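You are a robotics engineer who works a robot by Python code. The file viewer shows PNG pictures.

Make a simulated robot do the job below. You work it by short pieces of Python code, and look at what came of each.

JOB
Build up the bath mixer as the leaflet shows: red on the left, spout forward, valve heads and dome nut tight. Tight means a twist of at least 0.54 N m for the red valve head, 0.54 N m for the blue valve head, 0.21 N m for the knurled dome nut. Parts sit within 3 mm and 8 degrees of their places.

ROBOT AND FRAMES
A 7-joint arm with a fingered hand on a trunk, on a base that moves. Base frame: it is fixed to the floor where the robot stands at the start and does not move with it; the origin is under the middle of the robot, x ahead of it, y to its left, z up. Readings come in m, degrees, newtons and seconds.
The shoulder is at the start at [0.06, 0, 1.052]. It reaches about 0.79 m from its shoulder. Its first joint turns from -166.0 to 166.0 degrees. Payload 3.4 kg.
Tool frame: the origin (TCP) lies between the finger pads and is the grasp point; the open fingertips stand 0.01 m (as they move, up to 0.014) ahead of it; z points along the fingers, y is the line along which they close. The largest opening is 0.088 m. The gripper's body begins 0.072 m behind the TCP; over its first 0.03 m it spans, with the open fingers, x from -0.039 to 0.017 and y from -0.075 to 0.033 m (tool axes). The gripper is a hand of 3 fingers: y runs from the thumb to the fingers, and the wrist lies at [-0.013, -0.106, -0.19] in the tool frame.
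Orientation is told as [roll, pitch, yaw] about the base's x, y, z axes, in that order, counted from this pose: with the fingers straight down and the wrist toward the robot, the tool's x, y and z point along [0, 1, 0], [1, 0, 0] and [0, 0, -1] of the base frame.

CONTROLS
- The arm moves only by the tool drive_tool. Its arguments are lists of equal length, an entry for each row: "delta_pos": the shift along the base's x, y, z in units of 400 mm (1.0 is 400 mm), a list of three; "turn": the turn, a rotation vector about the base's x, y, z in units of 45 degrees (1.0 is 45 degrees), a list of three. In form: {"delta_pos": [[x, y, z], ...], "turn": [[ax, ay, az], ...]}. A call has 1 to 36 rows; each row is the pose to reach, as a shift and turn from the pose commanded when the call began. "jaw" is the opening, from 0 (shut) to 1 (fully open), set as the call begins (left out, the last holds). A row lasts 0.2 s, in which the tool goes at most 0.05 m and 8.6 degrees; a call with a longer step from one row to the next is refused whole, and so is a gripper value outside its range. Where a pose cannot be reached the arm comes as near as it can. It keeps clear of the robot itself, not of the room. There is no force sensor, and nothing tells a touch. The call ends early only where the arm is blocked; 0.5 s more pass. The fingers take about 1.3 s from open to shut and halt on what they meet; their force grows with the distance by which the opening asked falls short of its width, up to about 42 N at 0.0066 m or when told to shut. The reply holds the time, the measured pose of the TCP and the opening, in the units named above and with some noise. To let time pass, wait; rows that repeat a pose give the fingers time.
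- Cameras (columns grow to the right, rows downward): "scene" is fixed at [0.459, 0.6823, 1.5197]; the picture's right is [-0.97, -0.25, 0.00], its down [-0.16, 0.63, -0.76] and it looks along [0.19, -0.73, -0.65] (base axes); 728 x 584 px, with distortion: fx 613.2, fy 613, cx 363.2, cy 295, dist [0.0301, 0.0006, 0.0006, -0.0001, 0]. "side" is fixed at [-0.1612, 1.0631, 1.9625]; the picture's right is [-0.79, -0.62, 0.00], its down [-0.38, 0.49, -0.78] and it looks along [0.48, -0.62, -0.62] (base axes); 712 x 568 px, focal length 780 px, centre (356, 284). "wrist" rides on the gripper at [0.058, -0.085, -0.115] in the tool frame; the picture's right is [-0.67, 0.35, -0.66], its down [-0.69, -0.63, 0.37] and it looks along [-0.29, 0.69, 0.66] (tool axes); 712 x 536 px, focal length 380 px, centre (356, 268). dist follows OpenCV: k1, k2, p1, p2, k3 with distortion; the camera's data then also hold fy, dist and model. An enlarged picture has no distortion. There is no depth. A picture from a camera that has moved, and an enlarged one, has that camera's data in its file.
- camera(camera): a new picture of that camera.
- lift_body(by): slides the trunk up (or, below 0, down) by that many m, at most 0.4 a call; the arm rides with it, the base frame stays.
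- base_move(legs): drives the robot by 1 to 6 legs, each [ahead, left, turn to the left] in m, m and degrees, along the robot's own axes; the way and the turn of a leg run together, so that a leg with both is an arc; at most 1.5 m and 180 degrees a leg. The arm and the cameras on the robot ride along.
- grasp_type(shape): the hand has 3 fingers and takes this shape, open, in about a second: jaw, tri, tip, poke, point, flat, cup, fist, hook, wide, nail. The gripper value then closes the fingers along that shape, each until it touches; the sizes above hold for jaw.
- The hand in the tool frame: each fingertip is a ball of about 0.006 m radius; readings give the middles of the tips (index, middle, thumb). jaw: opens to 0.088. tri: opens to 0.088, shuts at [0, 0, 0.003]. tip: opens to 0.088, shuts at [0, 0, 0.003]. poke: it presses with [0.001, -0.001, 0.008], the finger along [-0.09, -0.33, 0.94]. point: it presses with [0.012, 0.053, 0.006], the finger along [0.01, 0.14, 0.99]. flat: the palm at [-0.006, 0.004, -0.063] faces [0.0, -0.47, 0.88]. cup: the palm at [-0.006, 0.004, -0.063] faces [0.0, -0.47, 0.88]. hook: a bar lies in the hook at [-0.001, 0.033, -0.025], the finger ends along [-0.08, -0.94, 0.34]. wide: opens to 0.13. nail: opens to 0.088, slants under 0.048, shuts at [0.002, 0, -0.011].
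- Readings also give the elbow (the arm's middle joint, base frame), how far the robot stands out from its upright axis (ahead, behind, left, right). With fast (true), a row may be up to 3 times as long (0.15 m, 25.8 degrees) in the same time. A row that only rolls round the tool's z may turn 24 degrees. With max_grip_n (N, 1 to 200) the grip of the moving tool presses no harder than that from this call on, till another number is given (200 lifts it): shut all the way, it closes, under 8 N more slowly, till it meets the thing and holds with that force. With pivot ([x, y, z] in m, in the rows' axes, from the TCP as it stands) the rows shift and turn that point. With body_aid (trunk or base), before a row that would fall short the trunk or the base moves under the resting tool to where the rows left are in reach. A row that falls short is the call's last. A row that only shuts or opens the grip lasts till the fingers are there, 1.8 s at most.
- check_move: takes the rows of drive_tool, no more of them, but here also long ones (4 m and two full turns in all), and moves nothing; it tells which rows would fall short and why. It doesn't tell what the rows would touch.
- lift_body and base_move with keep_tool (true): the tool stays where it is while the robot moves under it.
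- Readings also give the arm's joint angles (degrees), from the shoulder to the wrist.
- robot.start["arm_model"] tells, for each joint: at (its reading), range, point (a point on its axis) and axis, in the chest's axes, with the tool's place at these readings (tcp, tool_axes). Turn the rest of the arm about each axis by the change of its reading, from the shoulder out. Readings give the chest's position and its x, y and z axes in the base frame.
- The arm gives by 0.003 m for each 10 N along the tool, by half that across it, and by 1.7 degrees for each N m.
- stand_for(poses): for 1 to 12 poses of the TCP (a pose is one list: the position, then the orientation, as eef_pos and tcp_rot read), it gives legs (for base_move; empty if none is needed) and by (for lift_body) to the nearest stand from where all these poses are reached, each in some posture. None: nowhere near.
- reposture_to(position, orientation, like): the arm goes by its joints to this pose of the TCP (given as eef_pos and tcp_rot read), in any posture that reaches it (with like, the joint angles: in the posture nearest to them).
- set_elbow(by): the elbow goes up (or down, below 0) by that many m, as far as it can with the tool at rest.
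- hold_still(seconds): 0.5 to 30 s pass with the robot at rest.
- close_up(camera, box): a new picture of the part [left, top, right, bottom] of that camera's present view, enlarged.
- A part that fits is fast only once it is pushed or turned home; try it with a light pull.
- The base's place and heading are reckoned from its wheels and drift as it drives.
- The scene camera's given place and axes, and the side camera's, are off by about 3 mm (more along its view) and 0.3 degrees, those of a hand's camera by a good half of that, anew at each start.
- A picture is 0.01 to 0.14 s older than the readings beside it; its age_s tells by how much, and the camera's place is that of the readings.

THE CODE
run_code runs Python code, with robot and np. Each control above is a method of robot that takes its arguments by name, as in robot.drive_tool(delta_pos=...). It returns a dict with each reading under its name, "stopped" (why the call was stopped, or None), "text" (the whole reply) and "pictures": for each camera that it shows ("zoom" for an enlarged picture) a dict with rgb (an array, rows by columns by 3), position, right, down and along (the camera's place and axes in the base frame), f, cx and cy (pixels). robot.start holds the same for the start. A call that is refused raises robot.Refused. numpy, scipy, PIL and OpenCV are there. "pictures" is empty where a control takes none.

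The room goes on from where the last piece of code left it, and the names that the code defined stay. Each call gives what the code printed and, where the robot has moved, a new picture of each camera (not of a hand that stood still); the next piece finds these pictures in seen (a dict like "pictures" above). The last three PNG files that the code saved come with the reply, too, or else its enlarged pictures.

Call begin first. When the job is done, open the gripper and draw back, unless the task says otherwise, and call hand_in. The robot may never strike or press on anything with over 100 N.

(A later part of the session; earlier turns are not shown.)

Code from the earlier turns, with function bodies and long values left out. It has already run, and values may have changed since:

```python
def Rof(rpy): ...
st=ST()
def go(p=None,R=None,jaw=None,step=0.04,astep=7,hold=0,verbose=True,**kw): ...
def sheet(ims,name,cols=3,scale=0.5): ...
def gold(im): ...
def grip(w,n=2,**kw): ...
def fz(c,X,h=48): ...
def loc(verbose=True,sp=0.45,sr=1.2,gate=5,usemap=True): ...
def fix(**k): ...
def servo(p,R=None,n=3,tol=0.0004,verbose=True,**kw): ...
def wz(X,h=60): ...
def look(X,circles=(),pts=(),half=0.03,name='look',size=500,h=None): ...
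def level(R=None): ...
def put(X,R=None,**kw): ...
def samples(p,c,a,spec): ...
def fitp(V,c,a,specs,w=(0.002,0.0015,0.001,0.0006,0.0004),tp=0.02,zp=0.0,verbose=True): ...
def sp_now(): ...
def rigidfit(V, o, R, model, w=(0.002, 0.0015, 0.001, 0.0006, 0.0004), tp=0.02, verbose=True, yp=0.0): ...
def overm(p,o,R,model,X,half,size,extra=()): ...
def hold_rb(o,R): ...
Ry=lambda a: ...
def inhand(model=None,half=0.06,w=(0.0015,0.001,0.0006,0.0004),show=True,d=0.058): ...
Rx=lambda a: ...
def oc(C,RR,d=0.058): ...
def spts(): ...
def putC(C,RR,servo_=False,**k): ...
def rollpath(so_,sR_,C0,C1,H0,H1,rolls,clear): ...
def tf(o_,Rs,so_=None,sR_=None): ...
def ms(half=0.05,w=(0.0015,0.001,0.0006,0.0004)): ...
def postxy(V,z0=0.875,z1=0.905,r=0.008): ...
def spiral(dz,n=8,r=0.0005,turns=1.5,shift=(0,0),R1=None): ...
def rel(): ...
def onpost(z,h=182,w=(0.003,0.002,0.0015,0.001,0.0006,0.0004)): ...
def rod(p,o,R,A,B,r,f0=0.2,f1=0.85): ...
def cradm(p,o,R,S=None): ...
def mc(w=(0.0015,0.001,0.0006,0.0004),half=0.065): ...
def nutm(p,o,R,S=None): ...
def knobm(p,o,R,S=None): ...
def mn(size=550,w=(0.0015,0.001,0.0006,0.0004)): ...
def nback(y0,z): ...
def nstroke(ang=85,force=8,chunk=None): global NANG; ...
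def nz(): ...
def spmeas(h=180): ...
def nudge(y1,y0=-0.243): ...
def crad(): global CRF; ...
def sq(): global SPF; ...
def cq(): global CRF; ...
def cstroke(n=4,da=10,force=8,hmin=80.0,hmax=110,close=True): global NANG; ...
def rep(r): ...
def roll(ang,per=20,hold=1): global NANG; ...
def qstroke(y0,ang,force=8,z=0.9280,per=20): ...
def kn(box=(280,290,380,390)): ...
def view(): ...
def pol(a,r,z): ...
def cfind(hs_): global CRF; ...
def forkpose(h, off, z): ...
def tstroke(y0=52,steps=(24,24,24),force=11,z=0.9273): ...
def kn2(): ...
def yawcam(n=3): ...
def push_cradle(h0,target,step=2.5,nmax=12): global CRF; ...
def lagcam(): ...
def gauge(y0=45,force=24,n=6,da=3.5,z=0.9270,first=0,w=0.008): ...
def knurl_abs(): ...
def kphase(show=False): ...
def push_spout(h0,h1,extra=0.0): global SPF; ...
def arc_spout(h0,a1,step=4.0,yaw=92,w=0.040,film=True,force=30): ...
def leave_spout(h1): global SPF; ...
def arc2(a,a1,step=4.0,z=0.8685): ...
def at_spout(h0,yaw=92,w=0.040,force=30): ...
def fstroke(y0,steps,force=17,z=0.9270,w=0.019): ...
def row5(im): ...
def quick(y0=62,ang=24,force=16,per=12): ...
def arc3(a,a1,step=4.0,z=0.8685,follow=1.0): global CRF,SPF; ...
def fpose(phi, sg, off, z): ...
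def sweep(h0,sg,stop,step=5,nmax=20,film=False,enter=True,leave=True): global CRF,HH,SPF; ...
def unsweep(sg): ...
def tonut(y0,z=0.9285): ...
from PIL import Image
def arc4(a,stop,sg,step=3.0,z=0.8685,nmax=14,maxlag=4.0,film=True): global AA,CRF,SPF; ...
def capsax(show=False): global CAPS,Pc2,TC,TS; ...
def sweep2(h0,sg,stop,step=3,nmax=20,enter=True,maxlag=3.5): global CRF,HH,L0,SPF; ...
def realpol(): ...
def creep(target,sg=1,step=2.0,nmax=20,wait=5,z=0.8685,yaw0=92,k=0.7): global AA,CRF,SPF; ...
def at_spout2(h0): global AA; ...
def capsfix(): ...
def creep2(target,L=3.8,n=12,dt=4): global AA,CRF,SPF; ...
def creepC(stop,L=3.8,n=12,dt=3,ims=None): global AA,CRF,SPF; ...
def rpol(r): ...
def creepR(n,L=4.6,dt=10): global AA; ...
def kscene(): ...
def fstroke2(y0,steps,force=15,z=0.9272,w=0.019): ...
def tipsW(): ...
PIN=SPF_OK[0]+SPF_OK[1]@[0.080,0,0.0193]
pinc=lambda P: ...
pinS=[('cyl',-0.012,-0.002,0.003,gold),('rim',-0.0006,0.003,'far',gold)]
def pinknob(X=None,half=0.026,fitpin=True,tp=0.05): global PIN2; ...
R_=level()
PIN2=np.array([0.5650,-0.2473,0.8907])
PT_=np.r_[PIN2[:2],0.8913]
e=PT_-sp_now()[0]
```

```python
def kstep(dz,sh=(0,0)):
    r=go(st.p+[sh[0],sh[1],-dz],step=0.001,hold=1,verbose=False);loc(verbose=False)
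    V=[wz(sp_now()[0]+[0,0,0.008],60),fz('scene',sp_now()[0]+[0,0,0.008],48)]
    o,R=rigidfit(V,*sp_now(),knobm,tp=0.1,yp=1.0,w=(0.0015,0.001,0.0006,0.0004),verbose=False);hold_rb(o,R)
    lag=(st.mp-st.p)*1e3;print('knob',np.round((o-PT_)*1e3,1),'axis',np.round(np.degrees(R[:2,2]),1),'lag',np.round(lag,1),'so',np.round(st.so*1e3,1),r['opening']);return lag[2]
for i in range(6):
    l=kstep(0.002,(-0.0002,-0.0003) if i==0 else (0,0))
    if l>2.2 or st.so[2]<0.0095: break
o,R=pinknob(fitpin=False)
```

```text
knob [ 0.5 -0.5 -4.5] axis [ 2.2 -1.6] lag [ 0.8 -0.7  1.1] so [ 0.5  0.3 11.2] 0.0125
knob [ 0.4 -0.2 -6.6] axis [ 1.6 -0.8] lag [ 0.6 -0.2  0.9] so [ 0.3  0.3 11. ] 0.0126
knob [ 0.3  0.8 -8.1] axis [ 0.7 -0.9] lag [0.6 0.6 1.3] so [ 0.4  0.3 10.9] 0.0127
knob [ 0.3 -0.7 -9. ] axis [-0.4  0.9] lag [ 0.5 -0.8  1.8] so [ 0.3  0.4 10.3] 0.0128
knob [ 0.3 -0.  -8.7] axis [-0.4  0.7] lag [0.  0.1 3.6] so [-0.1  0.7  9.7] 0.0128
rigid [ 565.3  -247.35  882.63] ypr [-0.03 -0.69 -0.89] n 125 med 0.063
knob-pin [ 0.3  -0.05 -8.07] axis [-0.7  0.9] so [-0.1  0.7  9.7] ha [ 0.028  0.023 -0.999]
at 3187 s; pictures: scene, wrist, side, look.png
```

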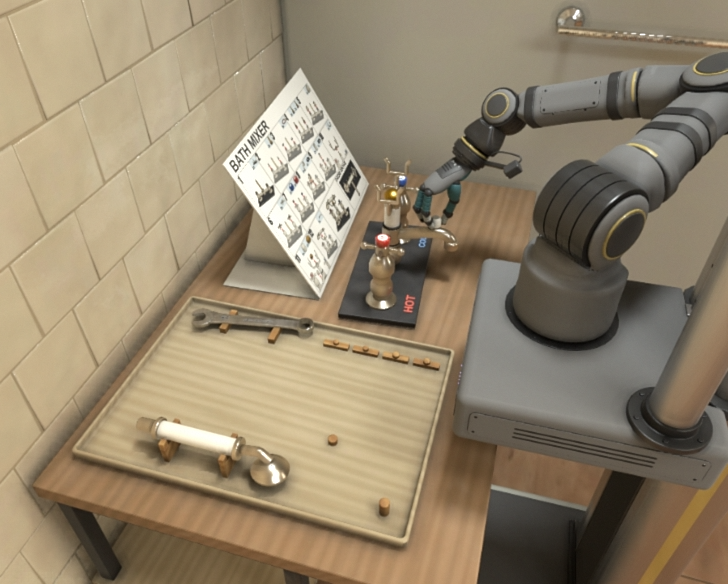

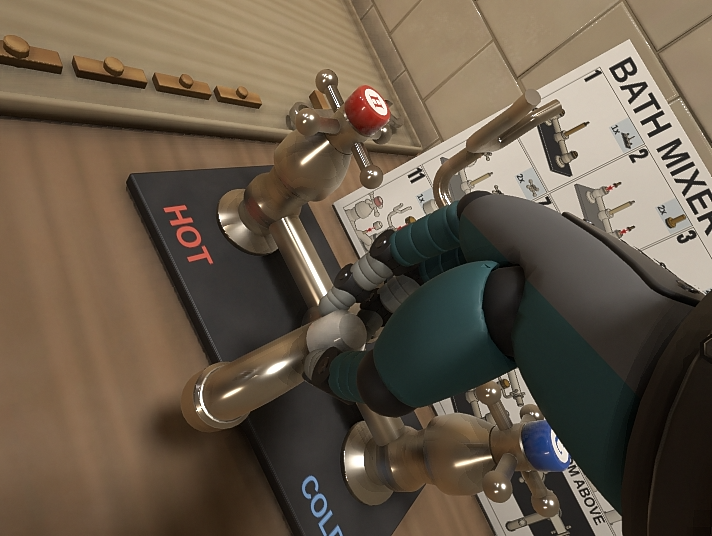

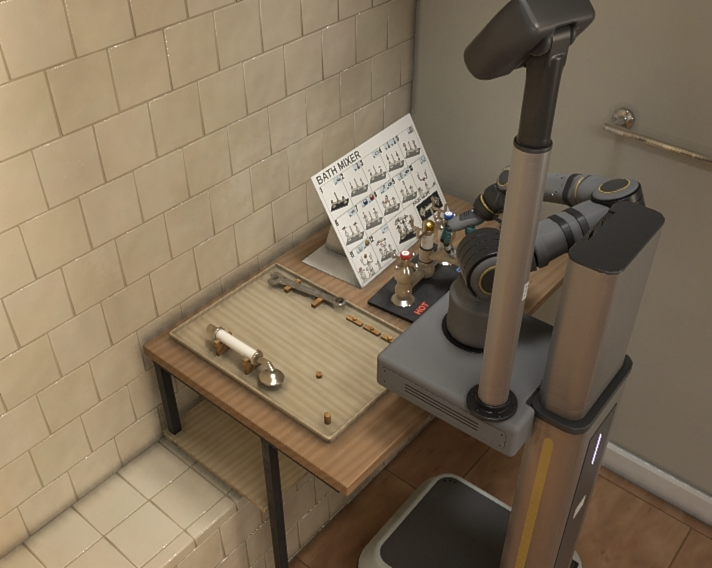

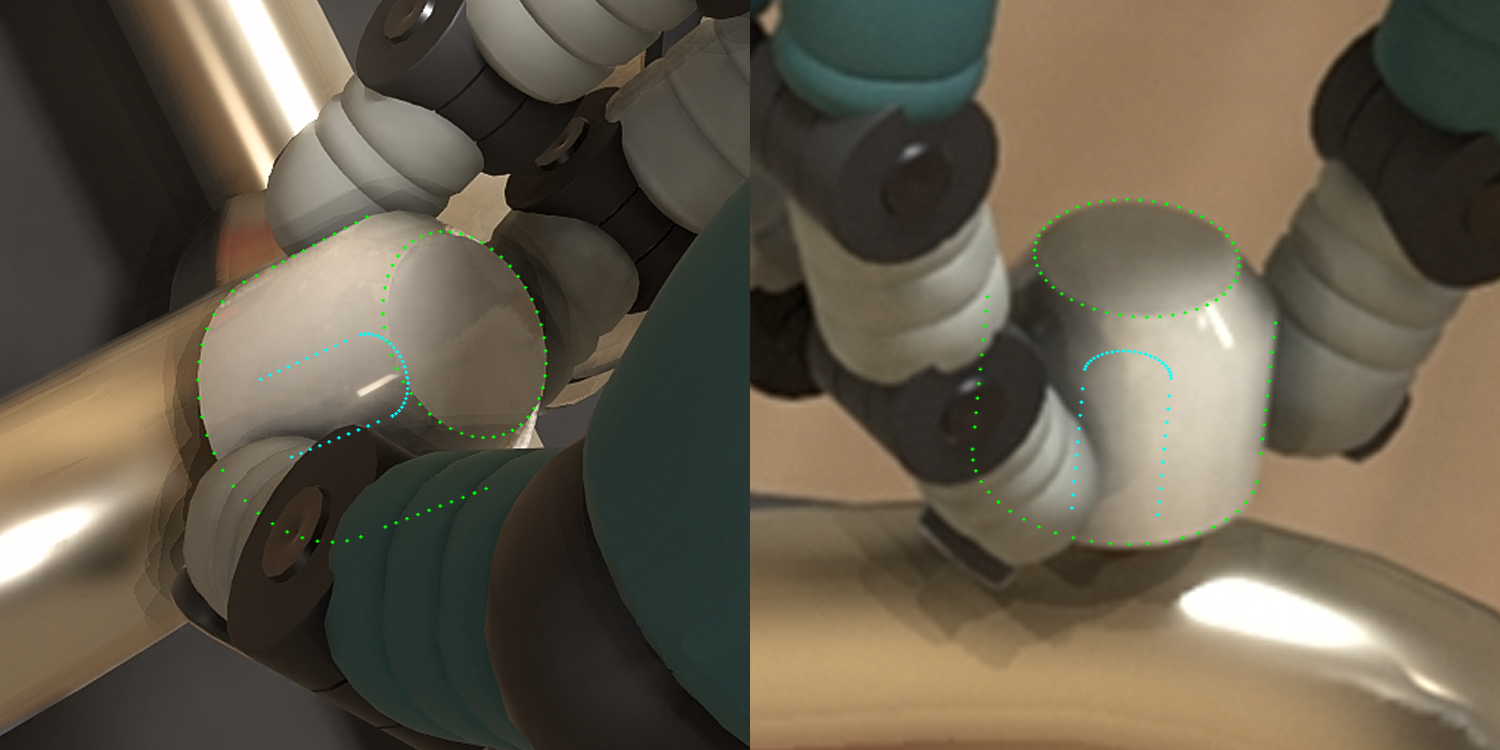

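```python
r=grip(0.008,n=2,max_grip_n=15);print(r['opening'],r['fingertips'])
for i in range(3):
    l=kstep(0.0015)
    if l>7 or st.so[2]<0.007: break
o,R=pinknob(fitpin=False)
Image.fromarray(kscene()).save('film.png')
```

```text
0.0143 [[0.0078, 0.0124, 0.0026], [-0.0068, 0.0123, 0.003], [0.0, -0.0127, 0.0018]]
knob [ 0.1  0.5 -8.7] axis [-0.8  0.5] lag [0.1 0.3 3.8] so [0.3 0.6 8.5] 0.0144
knob [ 0.3  0.3 -8.8] axis [-1.   0.3] lag [0.4 0.  5.1] so [0.5 0.6 8.5] 0.0146
knob [ 0.1  0.6 -8.6] axis [-0.2  0.7] lag [0.5 0.2 6.1] so [0.7 0.5 7.7] 0.015
rigid [ 565.11 -246.8   882.67] ypr [-0.06 -0.2  -0.72] n 129 med 0.066
knob-pin [ 0.11  0.5  -8.03] axis [-0.2  0.7] so [0.7 0.5 7.7] ha [ 0.02   0.029 -0.999]
at 3190 s; pictures: scene, wrist, side, look.png, film.png
```

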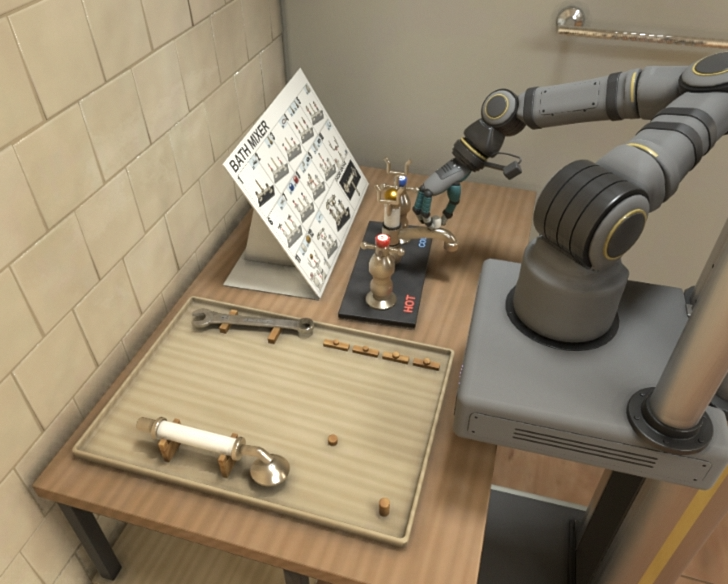

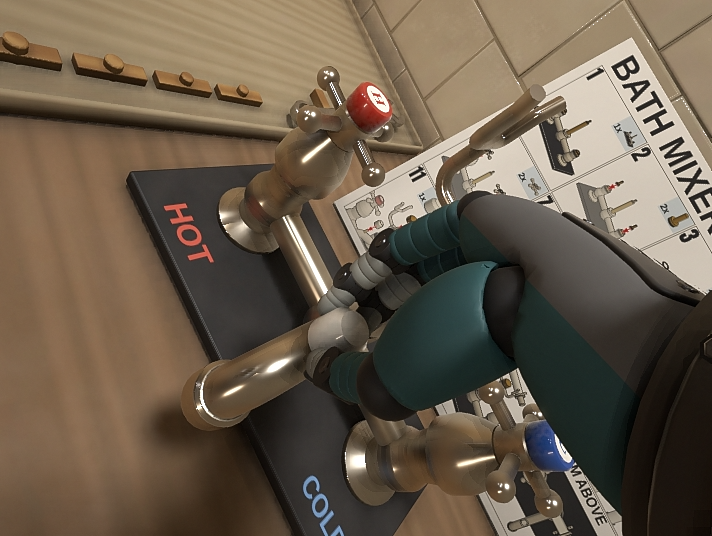

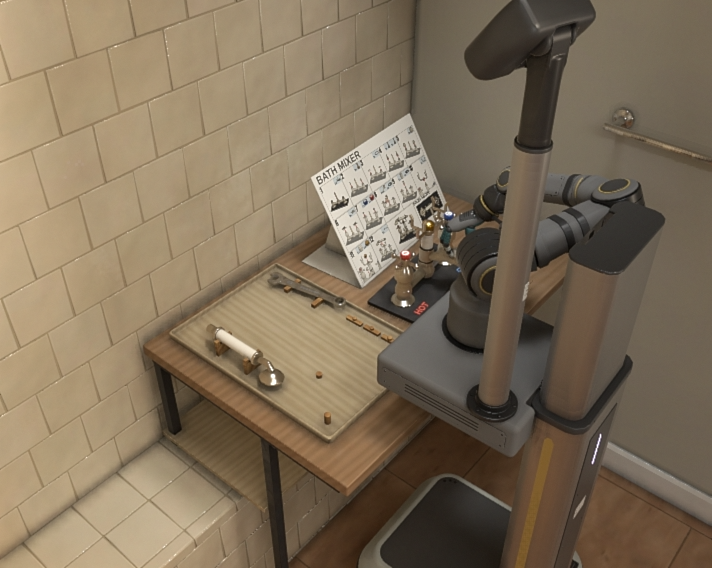

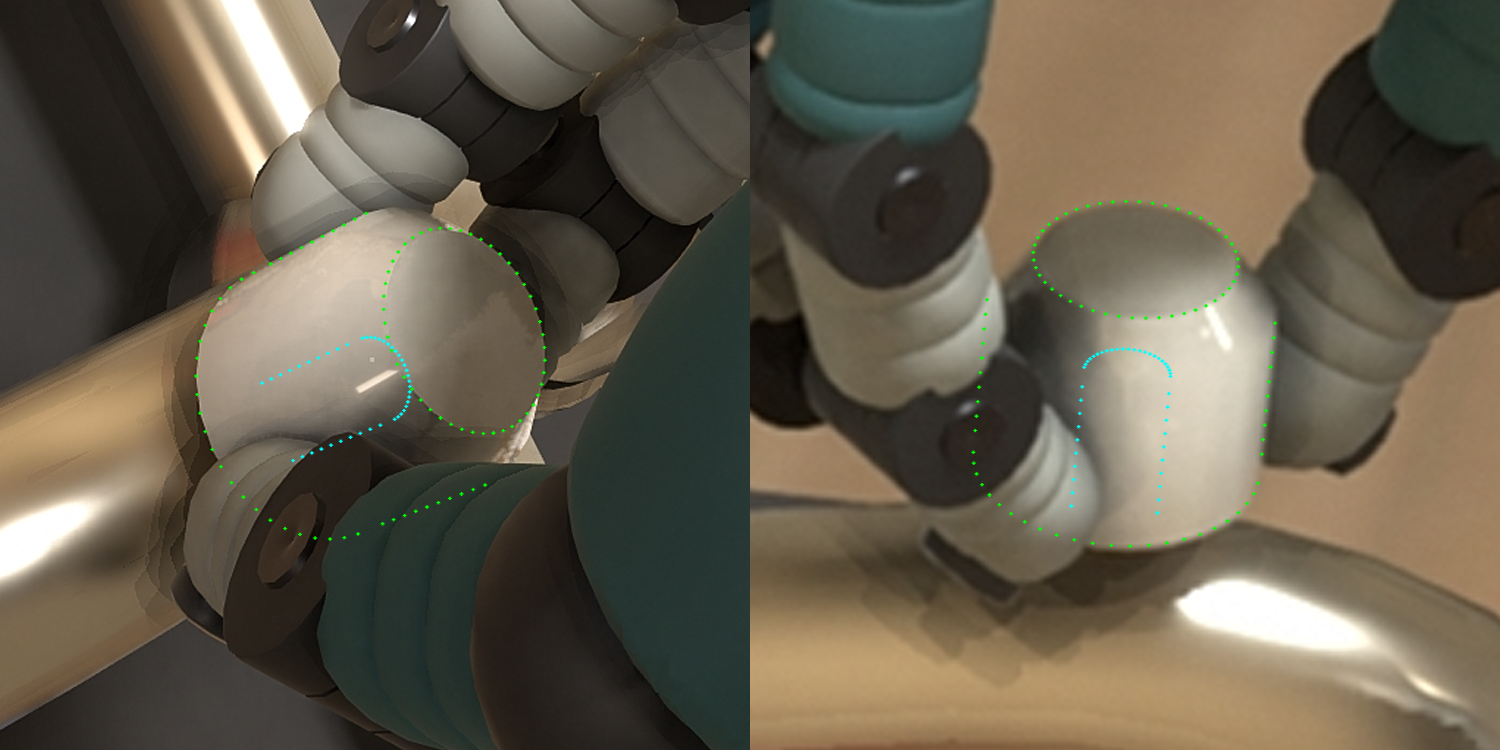

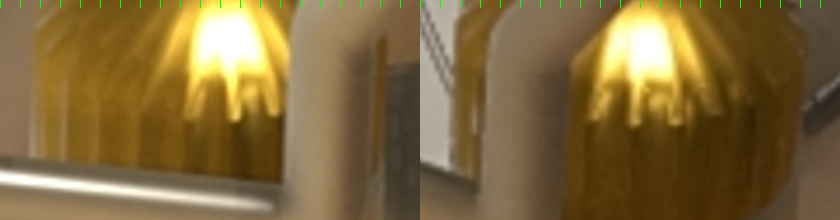

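```python
kstep(-0.0055)
r=grip(0.008,n=1,max_grip_n=9)
for i in range(3):
    kstep(-0.0015)
    if sp_now()[0][2]>PT_[2]-0.0068: break
o,R=pinknob(fitpin=False)
Image.fromarray(kscene()).save('film.png')
```

```text
knob [ 0.2  0.5 -8.5] axis [-0.   0.9] lag [0.4 0.1 1.7] so [0.6 0.7 8.7] 0.0141
knob [ 0.1  1.  -8.2] axis [-0.4  0.5] lag [0.7 1.  1.5] so [0.4 0.1 9.7] 0.0136
knob [ 0.1  0.8 -8.3] axis [-0.3  0.5] lag [0.4 0.6 0.8] so [ 0.4  0.3 10.6] 0.0132
knob [ 0.1  0.8 -8.1] axis [0.2 0.5] lag [ 0.5  0.4 -0.2] so [ 0.7  0.4 10.9] 0.0117
rigid [ 565.05 -246.56  883.12] ypr [-0.    0.16 -0.49] n 133 med 0.063
knob-pin [ 0.05  0.74 -7.58] axis [0.2 0.5] so [ 0.7  0.4 11. ] ha [ 0.016  0.031 -0.999]
at 3194 s; pictures: scene, wrist, side, look.png, film.png
```

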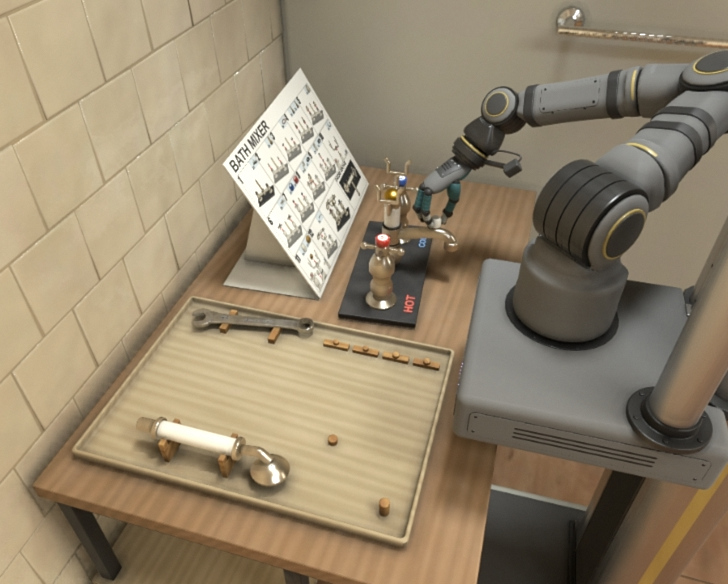

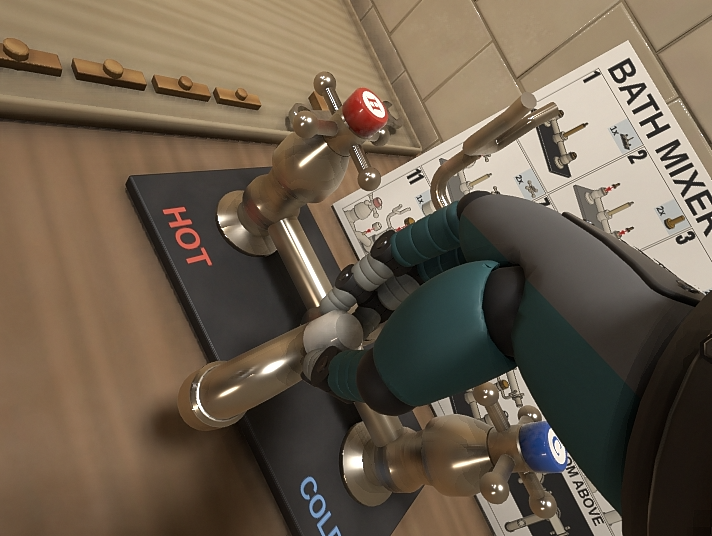

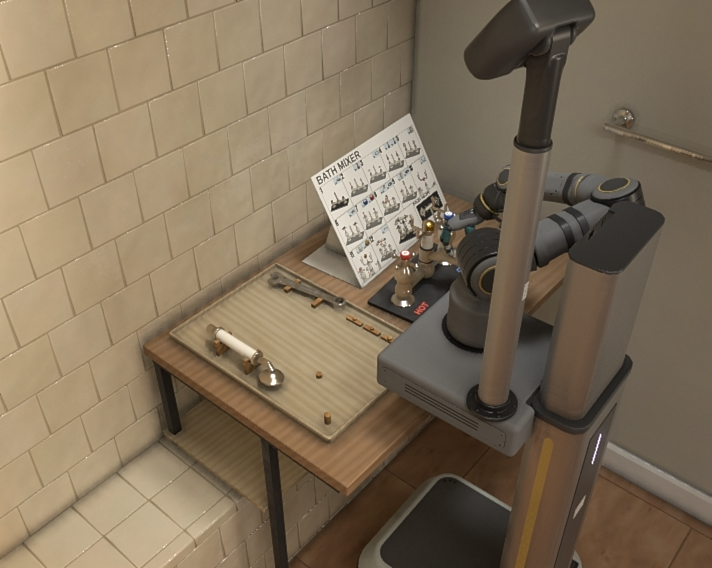

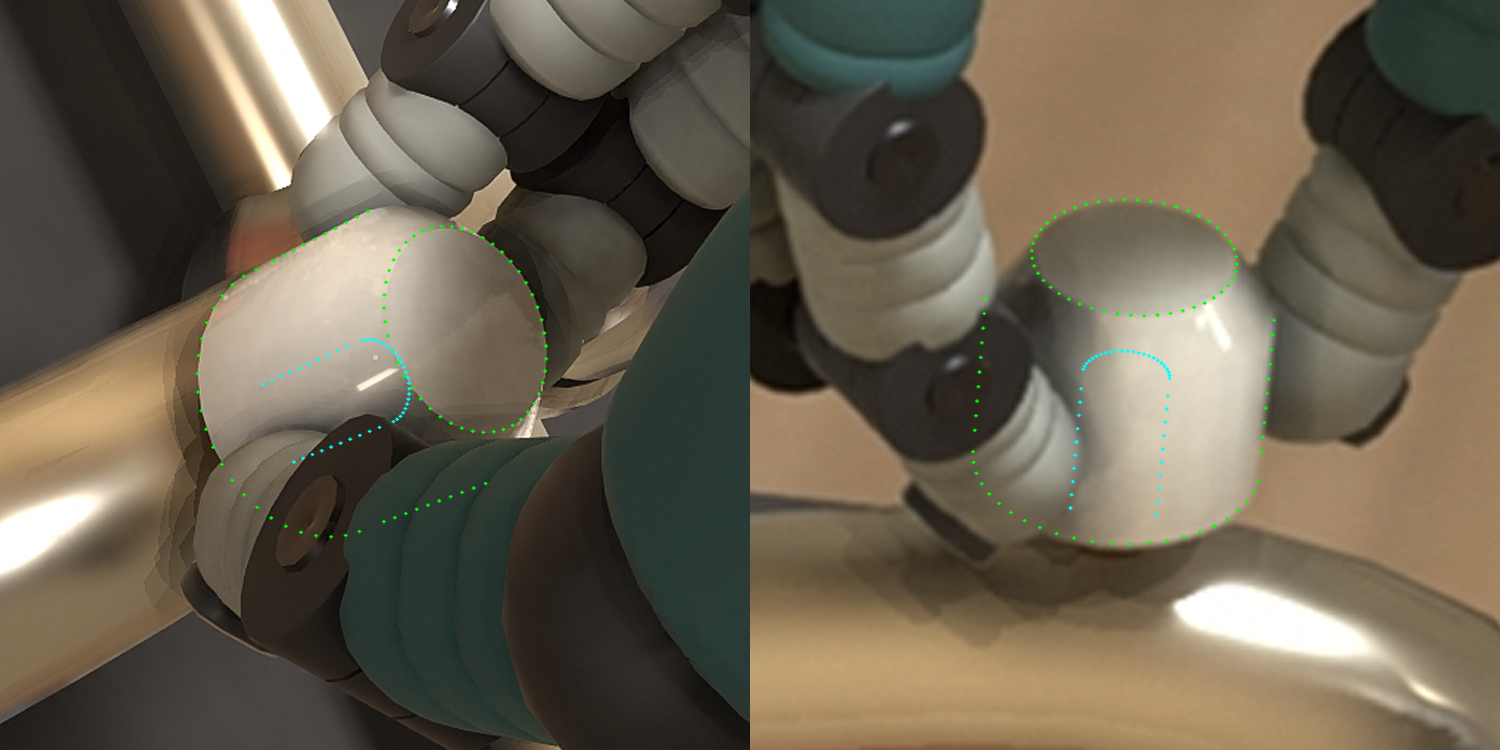

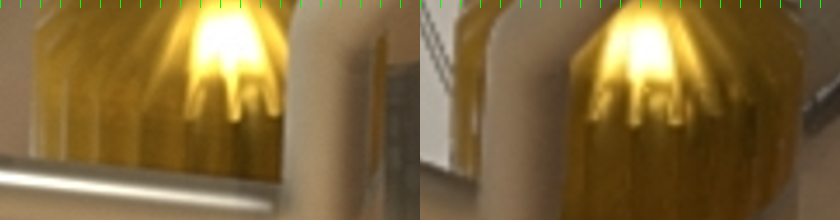

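```python
for i in range(3):
    kstep(-0.0012)
    if sp_now()[0][2]>PT_[2]-0.0068: break
o,R=pinknob(fitpin=False)
```

```text
knob [ 0.2  0.5 -8.4] axis [-0.2  0.1] lag [ 0.3 -0.1 -1. ] so [ 0.7  0.7 11.7] 0.0116
knob [ 0.6  0.9 -4.1] axis [-0.  -0.1] lag [0.8 0.3 1.4] so [ 0.8  0.7 10.9] 0.0115
rigid [ 565.59 -246.54  887.1 ] ypr [-0.06  0.07 -0.  ] n 132 med 0.089
knob-pin [ 0.59  0.76 -3.6 ] axis [ 0.1 -0. ] so [ 0.8  0.6 10.9] ha [ 0.008  0.025 -1.   ]
at 3195 s; pictures: scene, wrist, side, look.png
```

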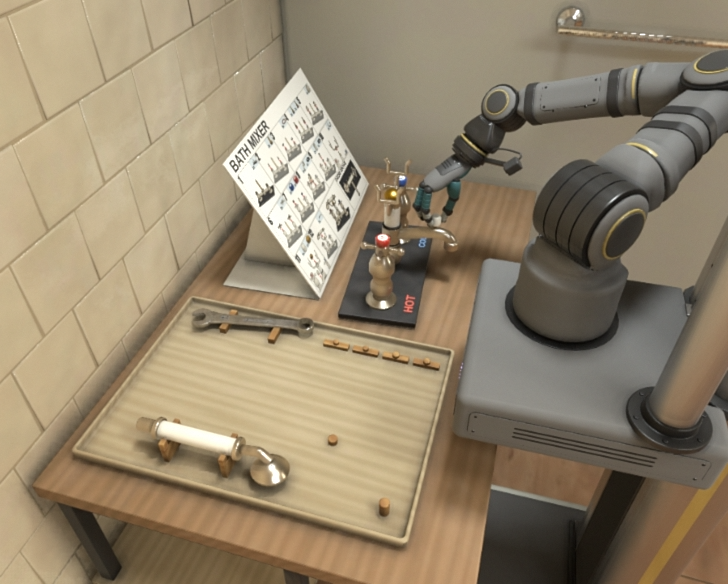

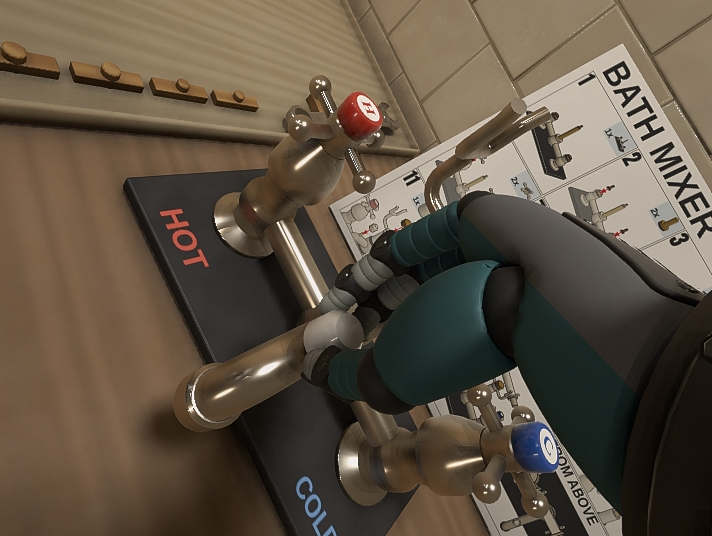

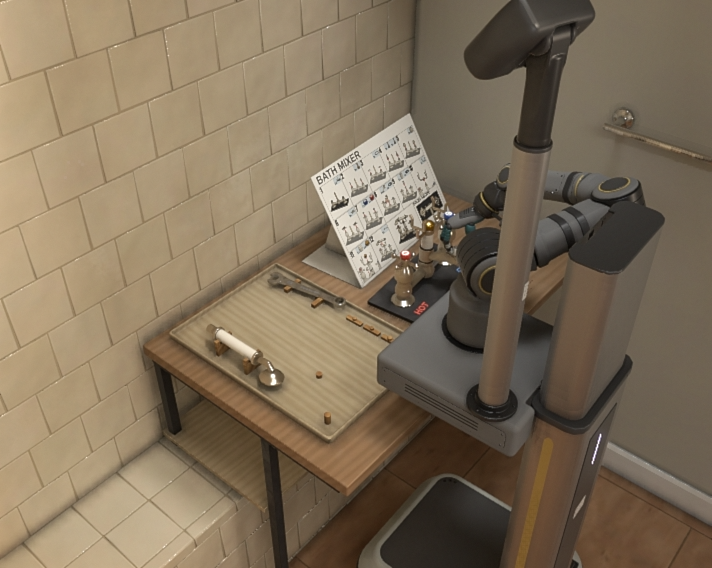

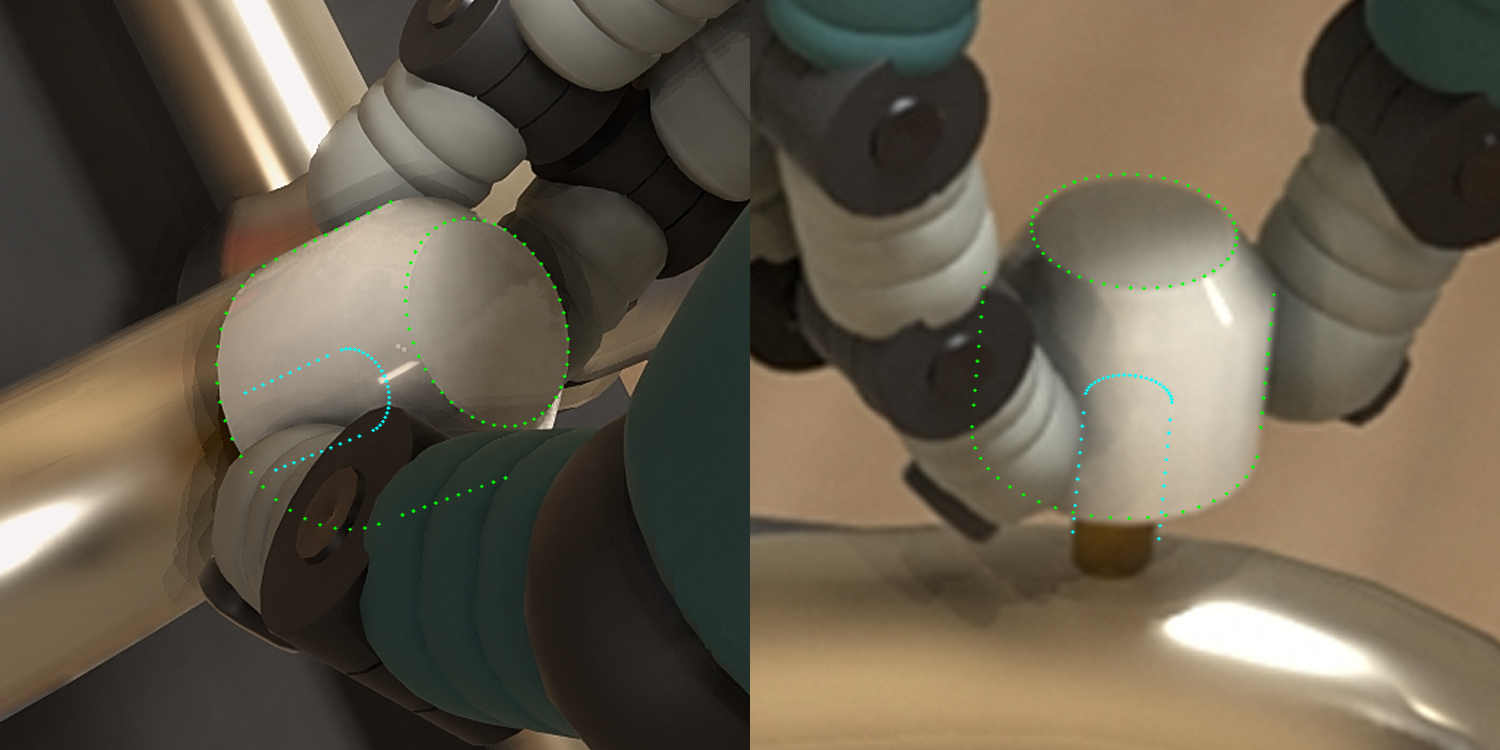

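```python
kstep(0.003,(-0.0003,-0.0004))
r=grip(0.008,n=1,max_grip_n=14)
for i in range(4):
    l=kstep(0.0022)
    if l>4.2: break
for i in range(6):
    l=kstep(-0.003 if l>3.5 else -0.001)
    if l<0.3: break
```

```text
knob [ 0.4  0.4 -6.8] axis [-0.2  1.8] lag [0.2 0.9 1.2] so [-0.2  0.9 10.4] 0.0133
knob [ 0.4  0.3 -8.7] axis [-0.2  1. ] lag [0.5 0.9 1. ] so [-0.1  0.6  9.9] 0.0128
knob [-0.1  0.5 -8.6] axis [0.1 1.5] lag [-0.2  1.1  2.8] so [-0.2  0.8  9.4] 0.0128
knob [ 0.1  0.1 -8.7] axis [-0.5  1.3] lag [0.2 0.4 4.3] so [0.1 0.8 8.9] 0.0129
knob [ 0.2 -0.  -8.7] axis [-0.5  1. ] lag [0.2 0.3 1.7] so [0.1 0.8 9.3] 0.0129
knob [ 0.1  0.3 -8.7] axis [-0.2  0.9] lag [0.2 0.6 1.2] so [0.1 0.8 9.7] 0.0128
knob [ 0.1  0.2 -8.6] axis [-0.3  1.3] lag [0.2 0.7 0.4] so [0.  0.7 9.8] 0.0128
knob [ 0.1  1.  -7.7] axis [-0.1  0.8] lag [0.1 1.4 0.6] so [ 0.1  0.8 10.1] 0.0127
knob [ 0.4 -0.4 -6.7] axis [0.6 1.4] lag [ 0.4 -0.1  0.9] so [ 0.1  0.8 10.4] 0.0127
knob [ 0.4  0.1 -5.5] axis [0.7 1.1] lag [0.7 0.4 0.8] so [ 0.2  0.6 10.1] 0.0127
at 3203 s; pictures: scene, wrist, side, 10261_zoom.png, 10264_zoom.png, 10265_zoom.png
```

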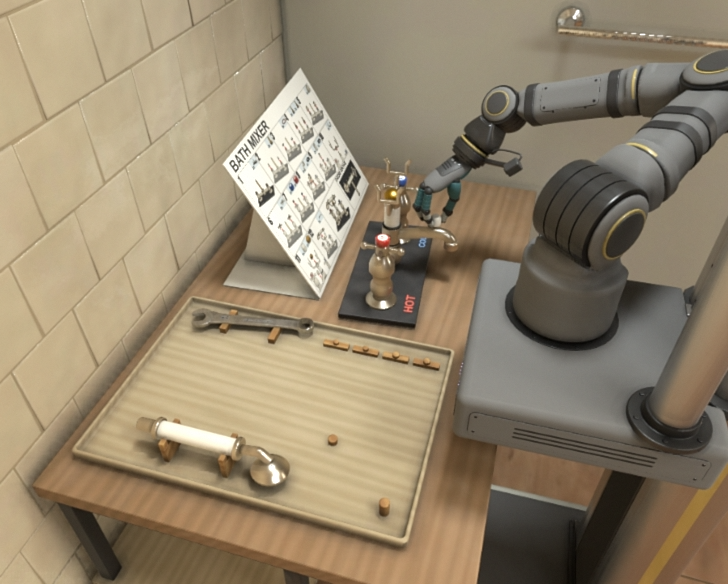

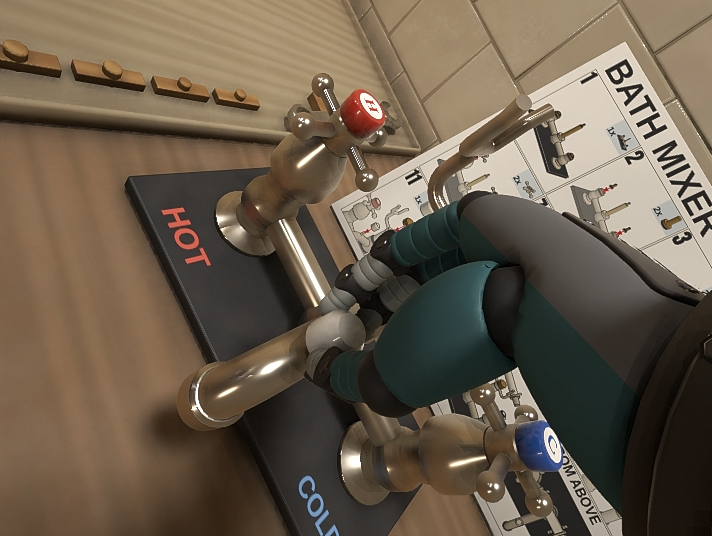

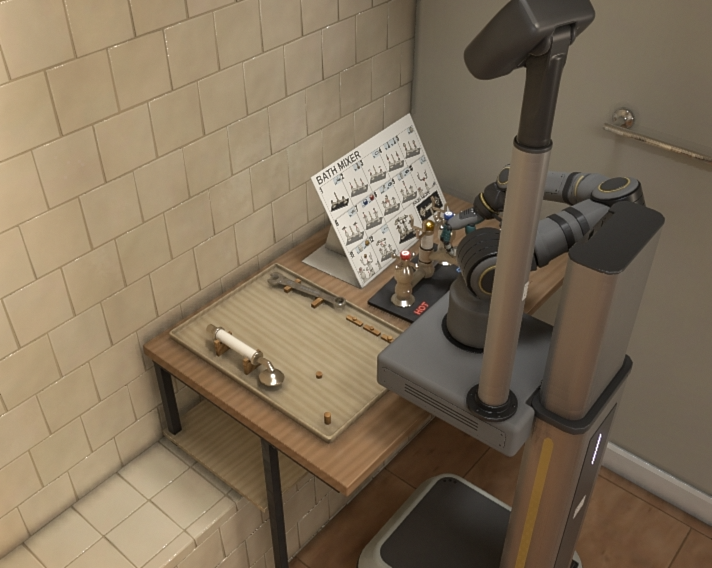

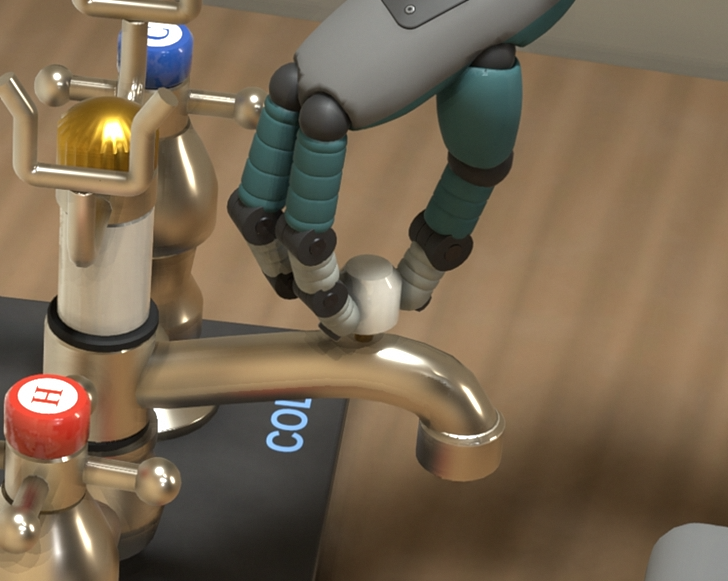

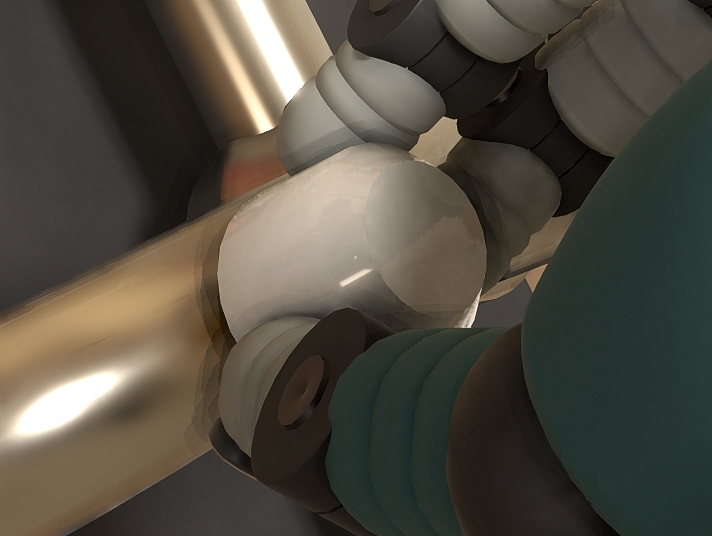

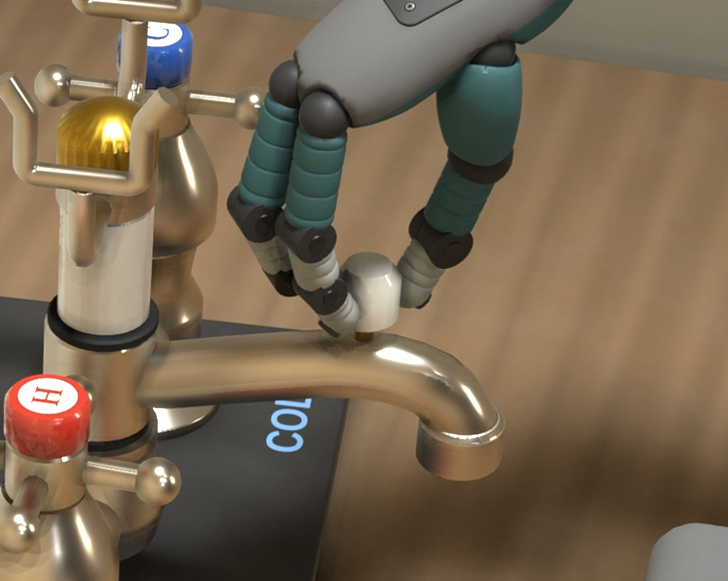

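```python
r=grip(0.008,n=1,max_grip_n=16)
kstep(0.004,(-0.0001,0))
for i in range(6):
    l=kstep(0.0025 if i<2 else 0.0015)
    if l>6.6 or st.so[2]<0.0068: break
for i in range(7):
    l=kstep(-0.003 if l>3.5 else -0.001)
    if l<0.0 or sp_now()[0][2]>PT_[2]-0.0072: break
```

```text
knob [ 0.3  0.3 -8.8] axis [0.9 0.9] lag [0.7 0.2 1.6] so [ 0.5  0.8 10.2] 0.0122
knob [ 0.3  0.7 -8.6] axis [0.6 1.1] lag [0.7 0.8 3.2] so [0.4 0.7 9.1] 0.0126
knob [ 0.5  0.1 -8.8] axis [0.5 1.5] lag [0.9 0.4 4.7] so [0.3 0.6 8.3] 0.0142
knob [ 0.4  0.6 -8.7] axis [0.1 1.5] lag [0.7 1.  5.6] so [0.1 0.7 7.7] 0.0143
knob [ 0.6 -0.4 -9.2] axis [0.2 1.4] lag [ 1.1 -0.   6.2] so [0.2 0.5 7.2] 0.0145
knob [ 0.4  0.3 -8.9] axis [0.3 1.7] lag [0.9 0.9 6.8] so [0.1 0.5 6. ] 0.0146
knob [ 0.2  0.4 -8.6] axis [0.9 1.8] lag [1.  0.6 4.9] so [0.5 0.4 6.8] 0.0138
knob [ 0.1  0.4 -8.6] axis [2.2 1.3] lag [0.4 0.6 2.7] so [0.4 0.8 7.6] 0.0126
knob [ 0.   0.9 -8.3] axis [2.9 0.2] lag [0.5 1.1 2.3] so [0.4 0.6 7.9] 0.0128
knob [-0.2  0.5 -8.6] axis [2.1 0.3] lag [0.2 0.7 1.4] so [0.4 0.7 8.3] 0.0129
knob [-0.2  0.5 -8.5] axis [2.6 0.3] lag [0.5 0.6 0.5] so [0.5 0.5 8.3] 0.0129
knob [-0.1  0.4 -8. ] axis [ 2.8 -0.5] lag [0.4 0.5 0.2] so [0.4 0.7 8.5] 0.0126
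knob [-0.1  0.3 -6.7] axis [ 3.3 -0.7] lag [0.4 0.3 0.2] so [0.6 0.6 8.2] 0.0127
at 3215 s; pictures: scene, wrist, side, 10315_zoom.png, 10318_zoom.png, 10319_zoom.png
```

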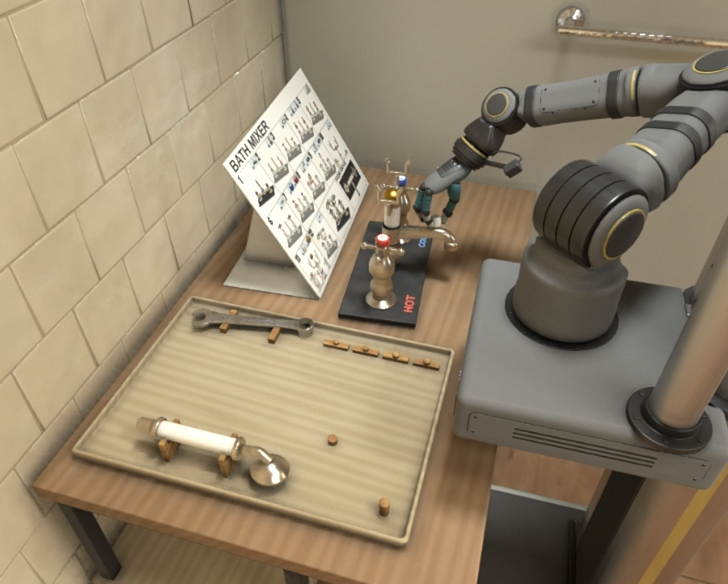

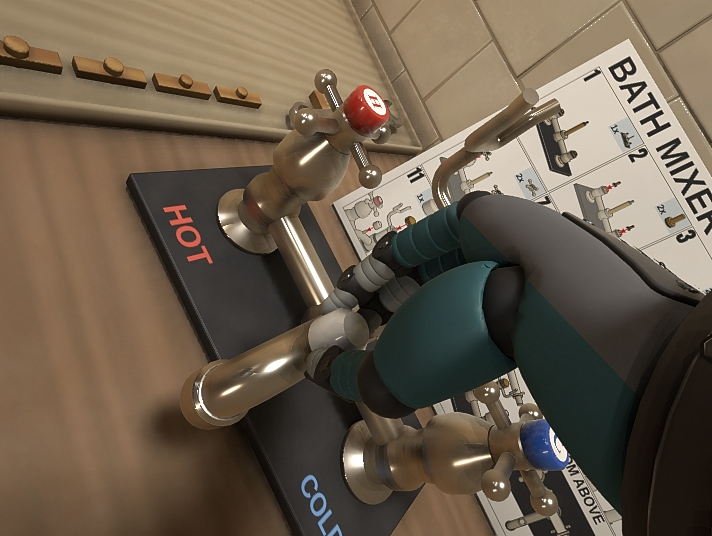

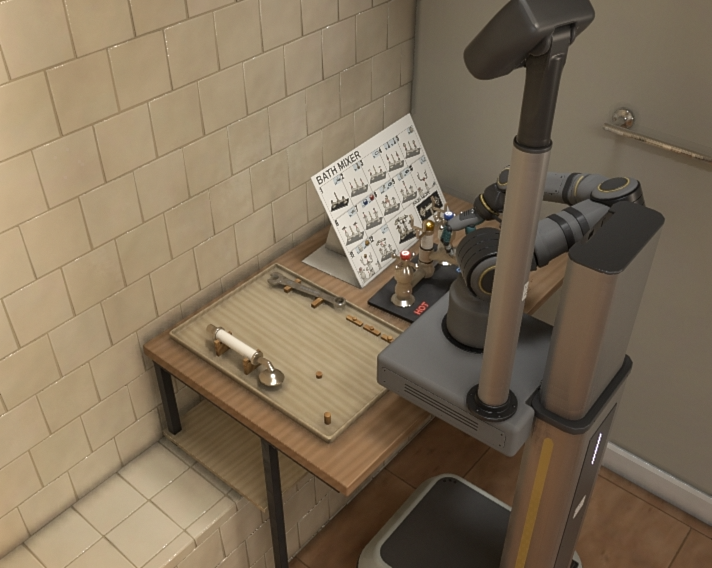

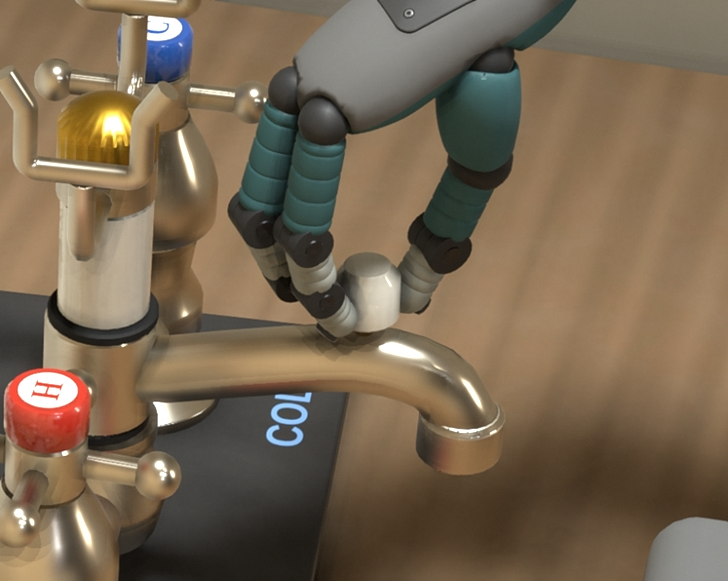

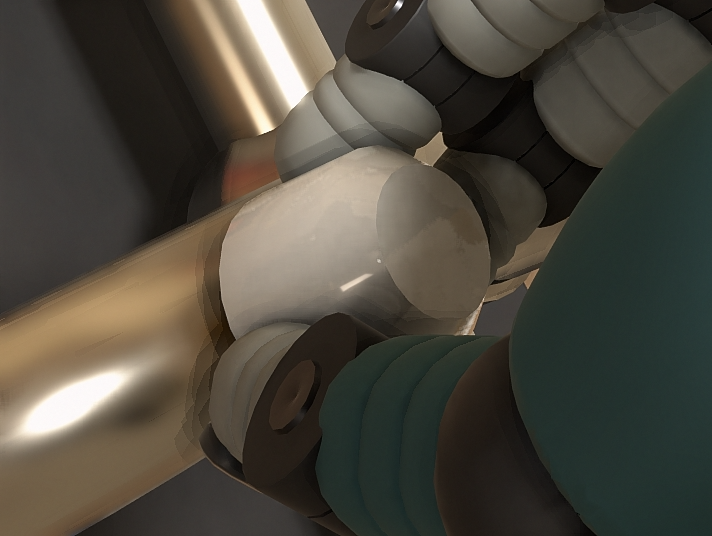

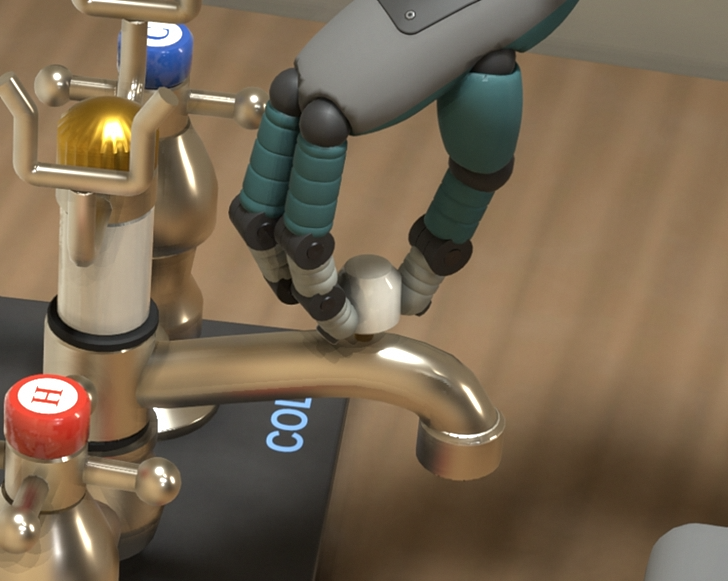

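```python
kstep(0.0022)
grip(0.022,n=3,max_grip_n=9)
KS=np.array([0.5652,-0.2470,0.8827]);R_=Rof([0,0,30])
servo(KS+[0,0,0.0118]-R_@np.array([0.0002,0.0005,0]),R_,n=2,step=0.002)
r=grip(0.008,n=5,max_grip_n=4);r=grip(0.008,n=2,max_grip_n=9);print(r['opening'],r['fingertips'])
loc(verbose=False);hold_rb(KS,np.eye(3))
kstep(-0.002);kstep(-0.003)
```

```text
knob [ 0.1 -0.6 -8.4] axis [3.8 0.6] lag [ 0.5 -0.5  1.1] so [0.4 0.6 8.5] 0.0119
servo 1 [ 565.4 -247.1  894.5] [-0.1   0.27 30.13] open 0.0225 q [132.7, 69.7, 76.6, 120.9, -42.4, 47.6, -66.7]
0.0141 [[0.0066, 0.0114, 0.004], [-0.0072, 0.0123, 0.0028], [0.0004, -0.0141, 0.0025]]
knob [ 0.4 -0.2 -6.4] axis [0.6 4. ] lag [ 0.  -0.1  0.2] so [-0.2 -0.2 11.8] 0.0125
knob [ 0.6  0.4 -4.2] axis [0.  1.5] lag [ 0.1  0.2 -0.6] so [-0.   0.1 11.8] 0.0112
at 3222 s; pictures: scene, wrist, side, 10336_zoom.png, 10339_zoom.png, 10340_zoom.png
```

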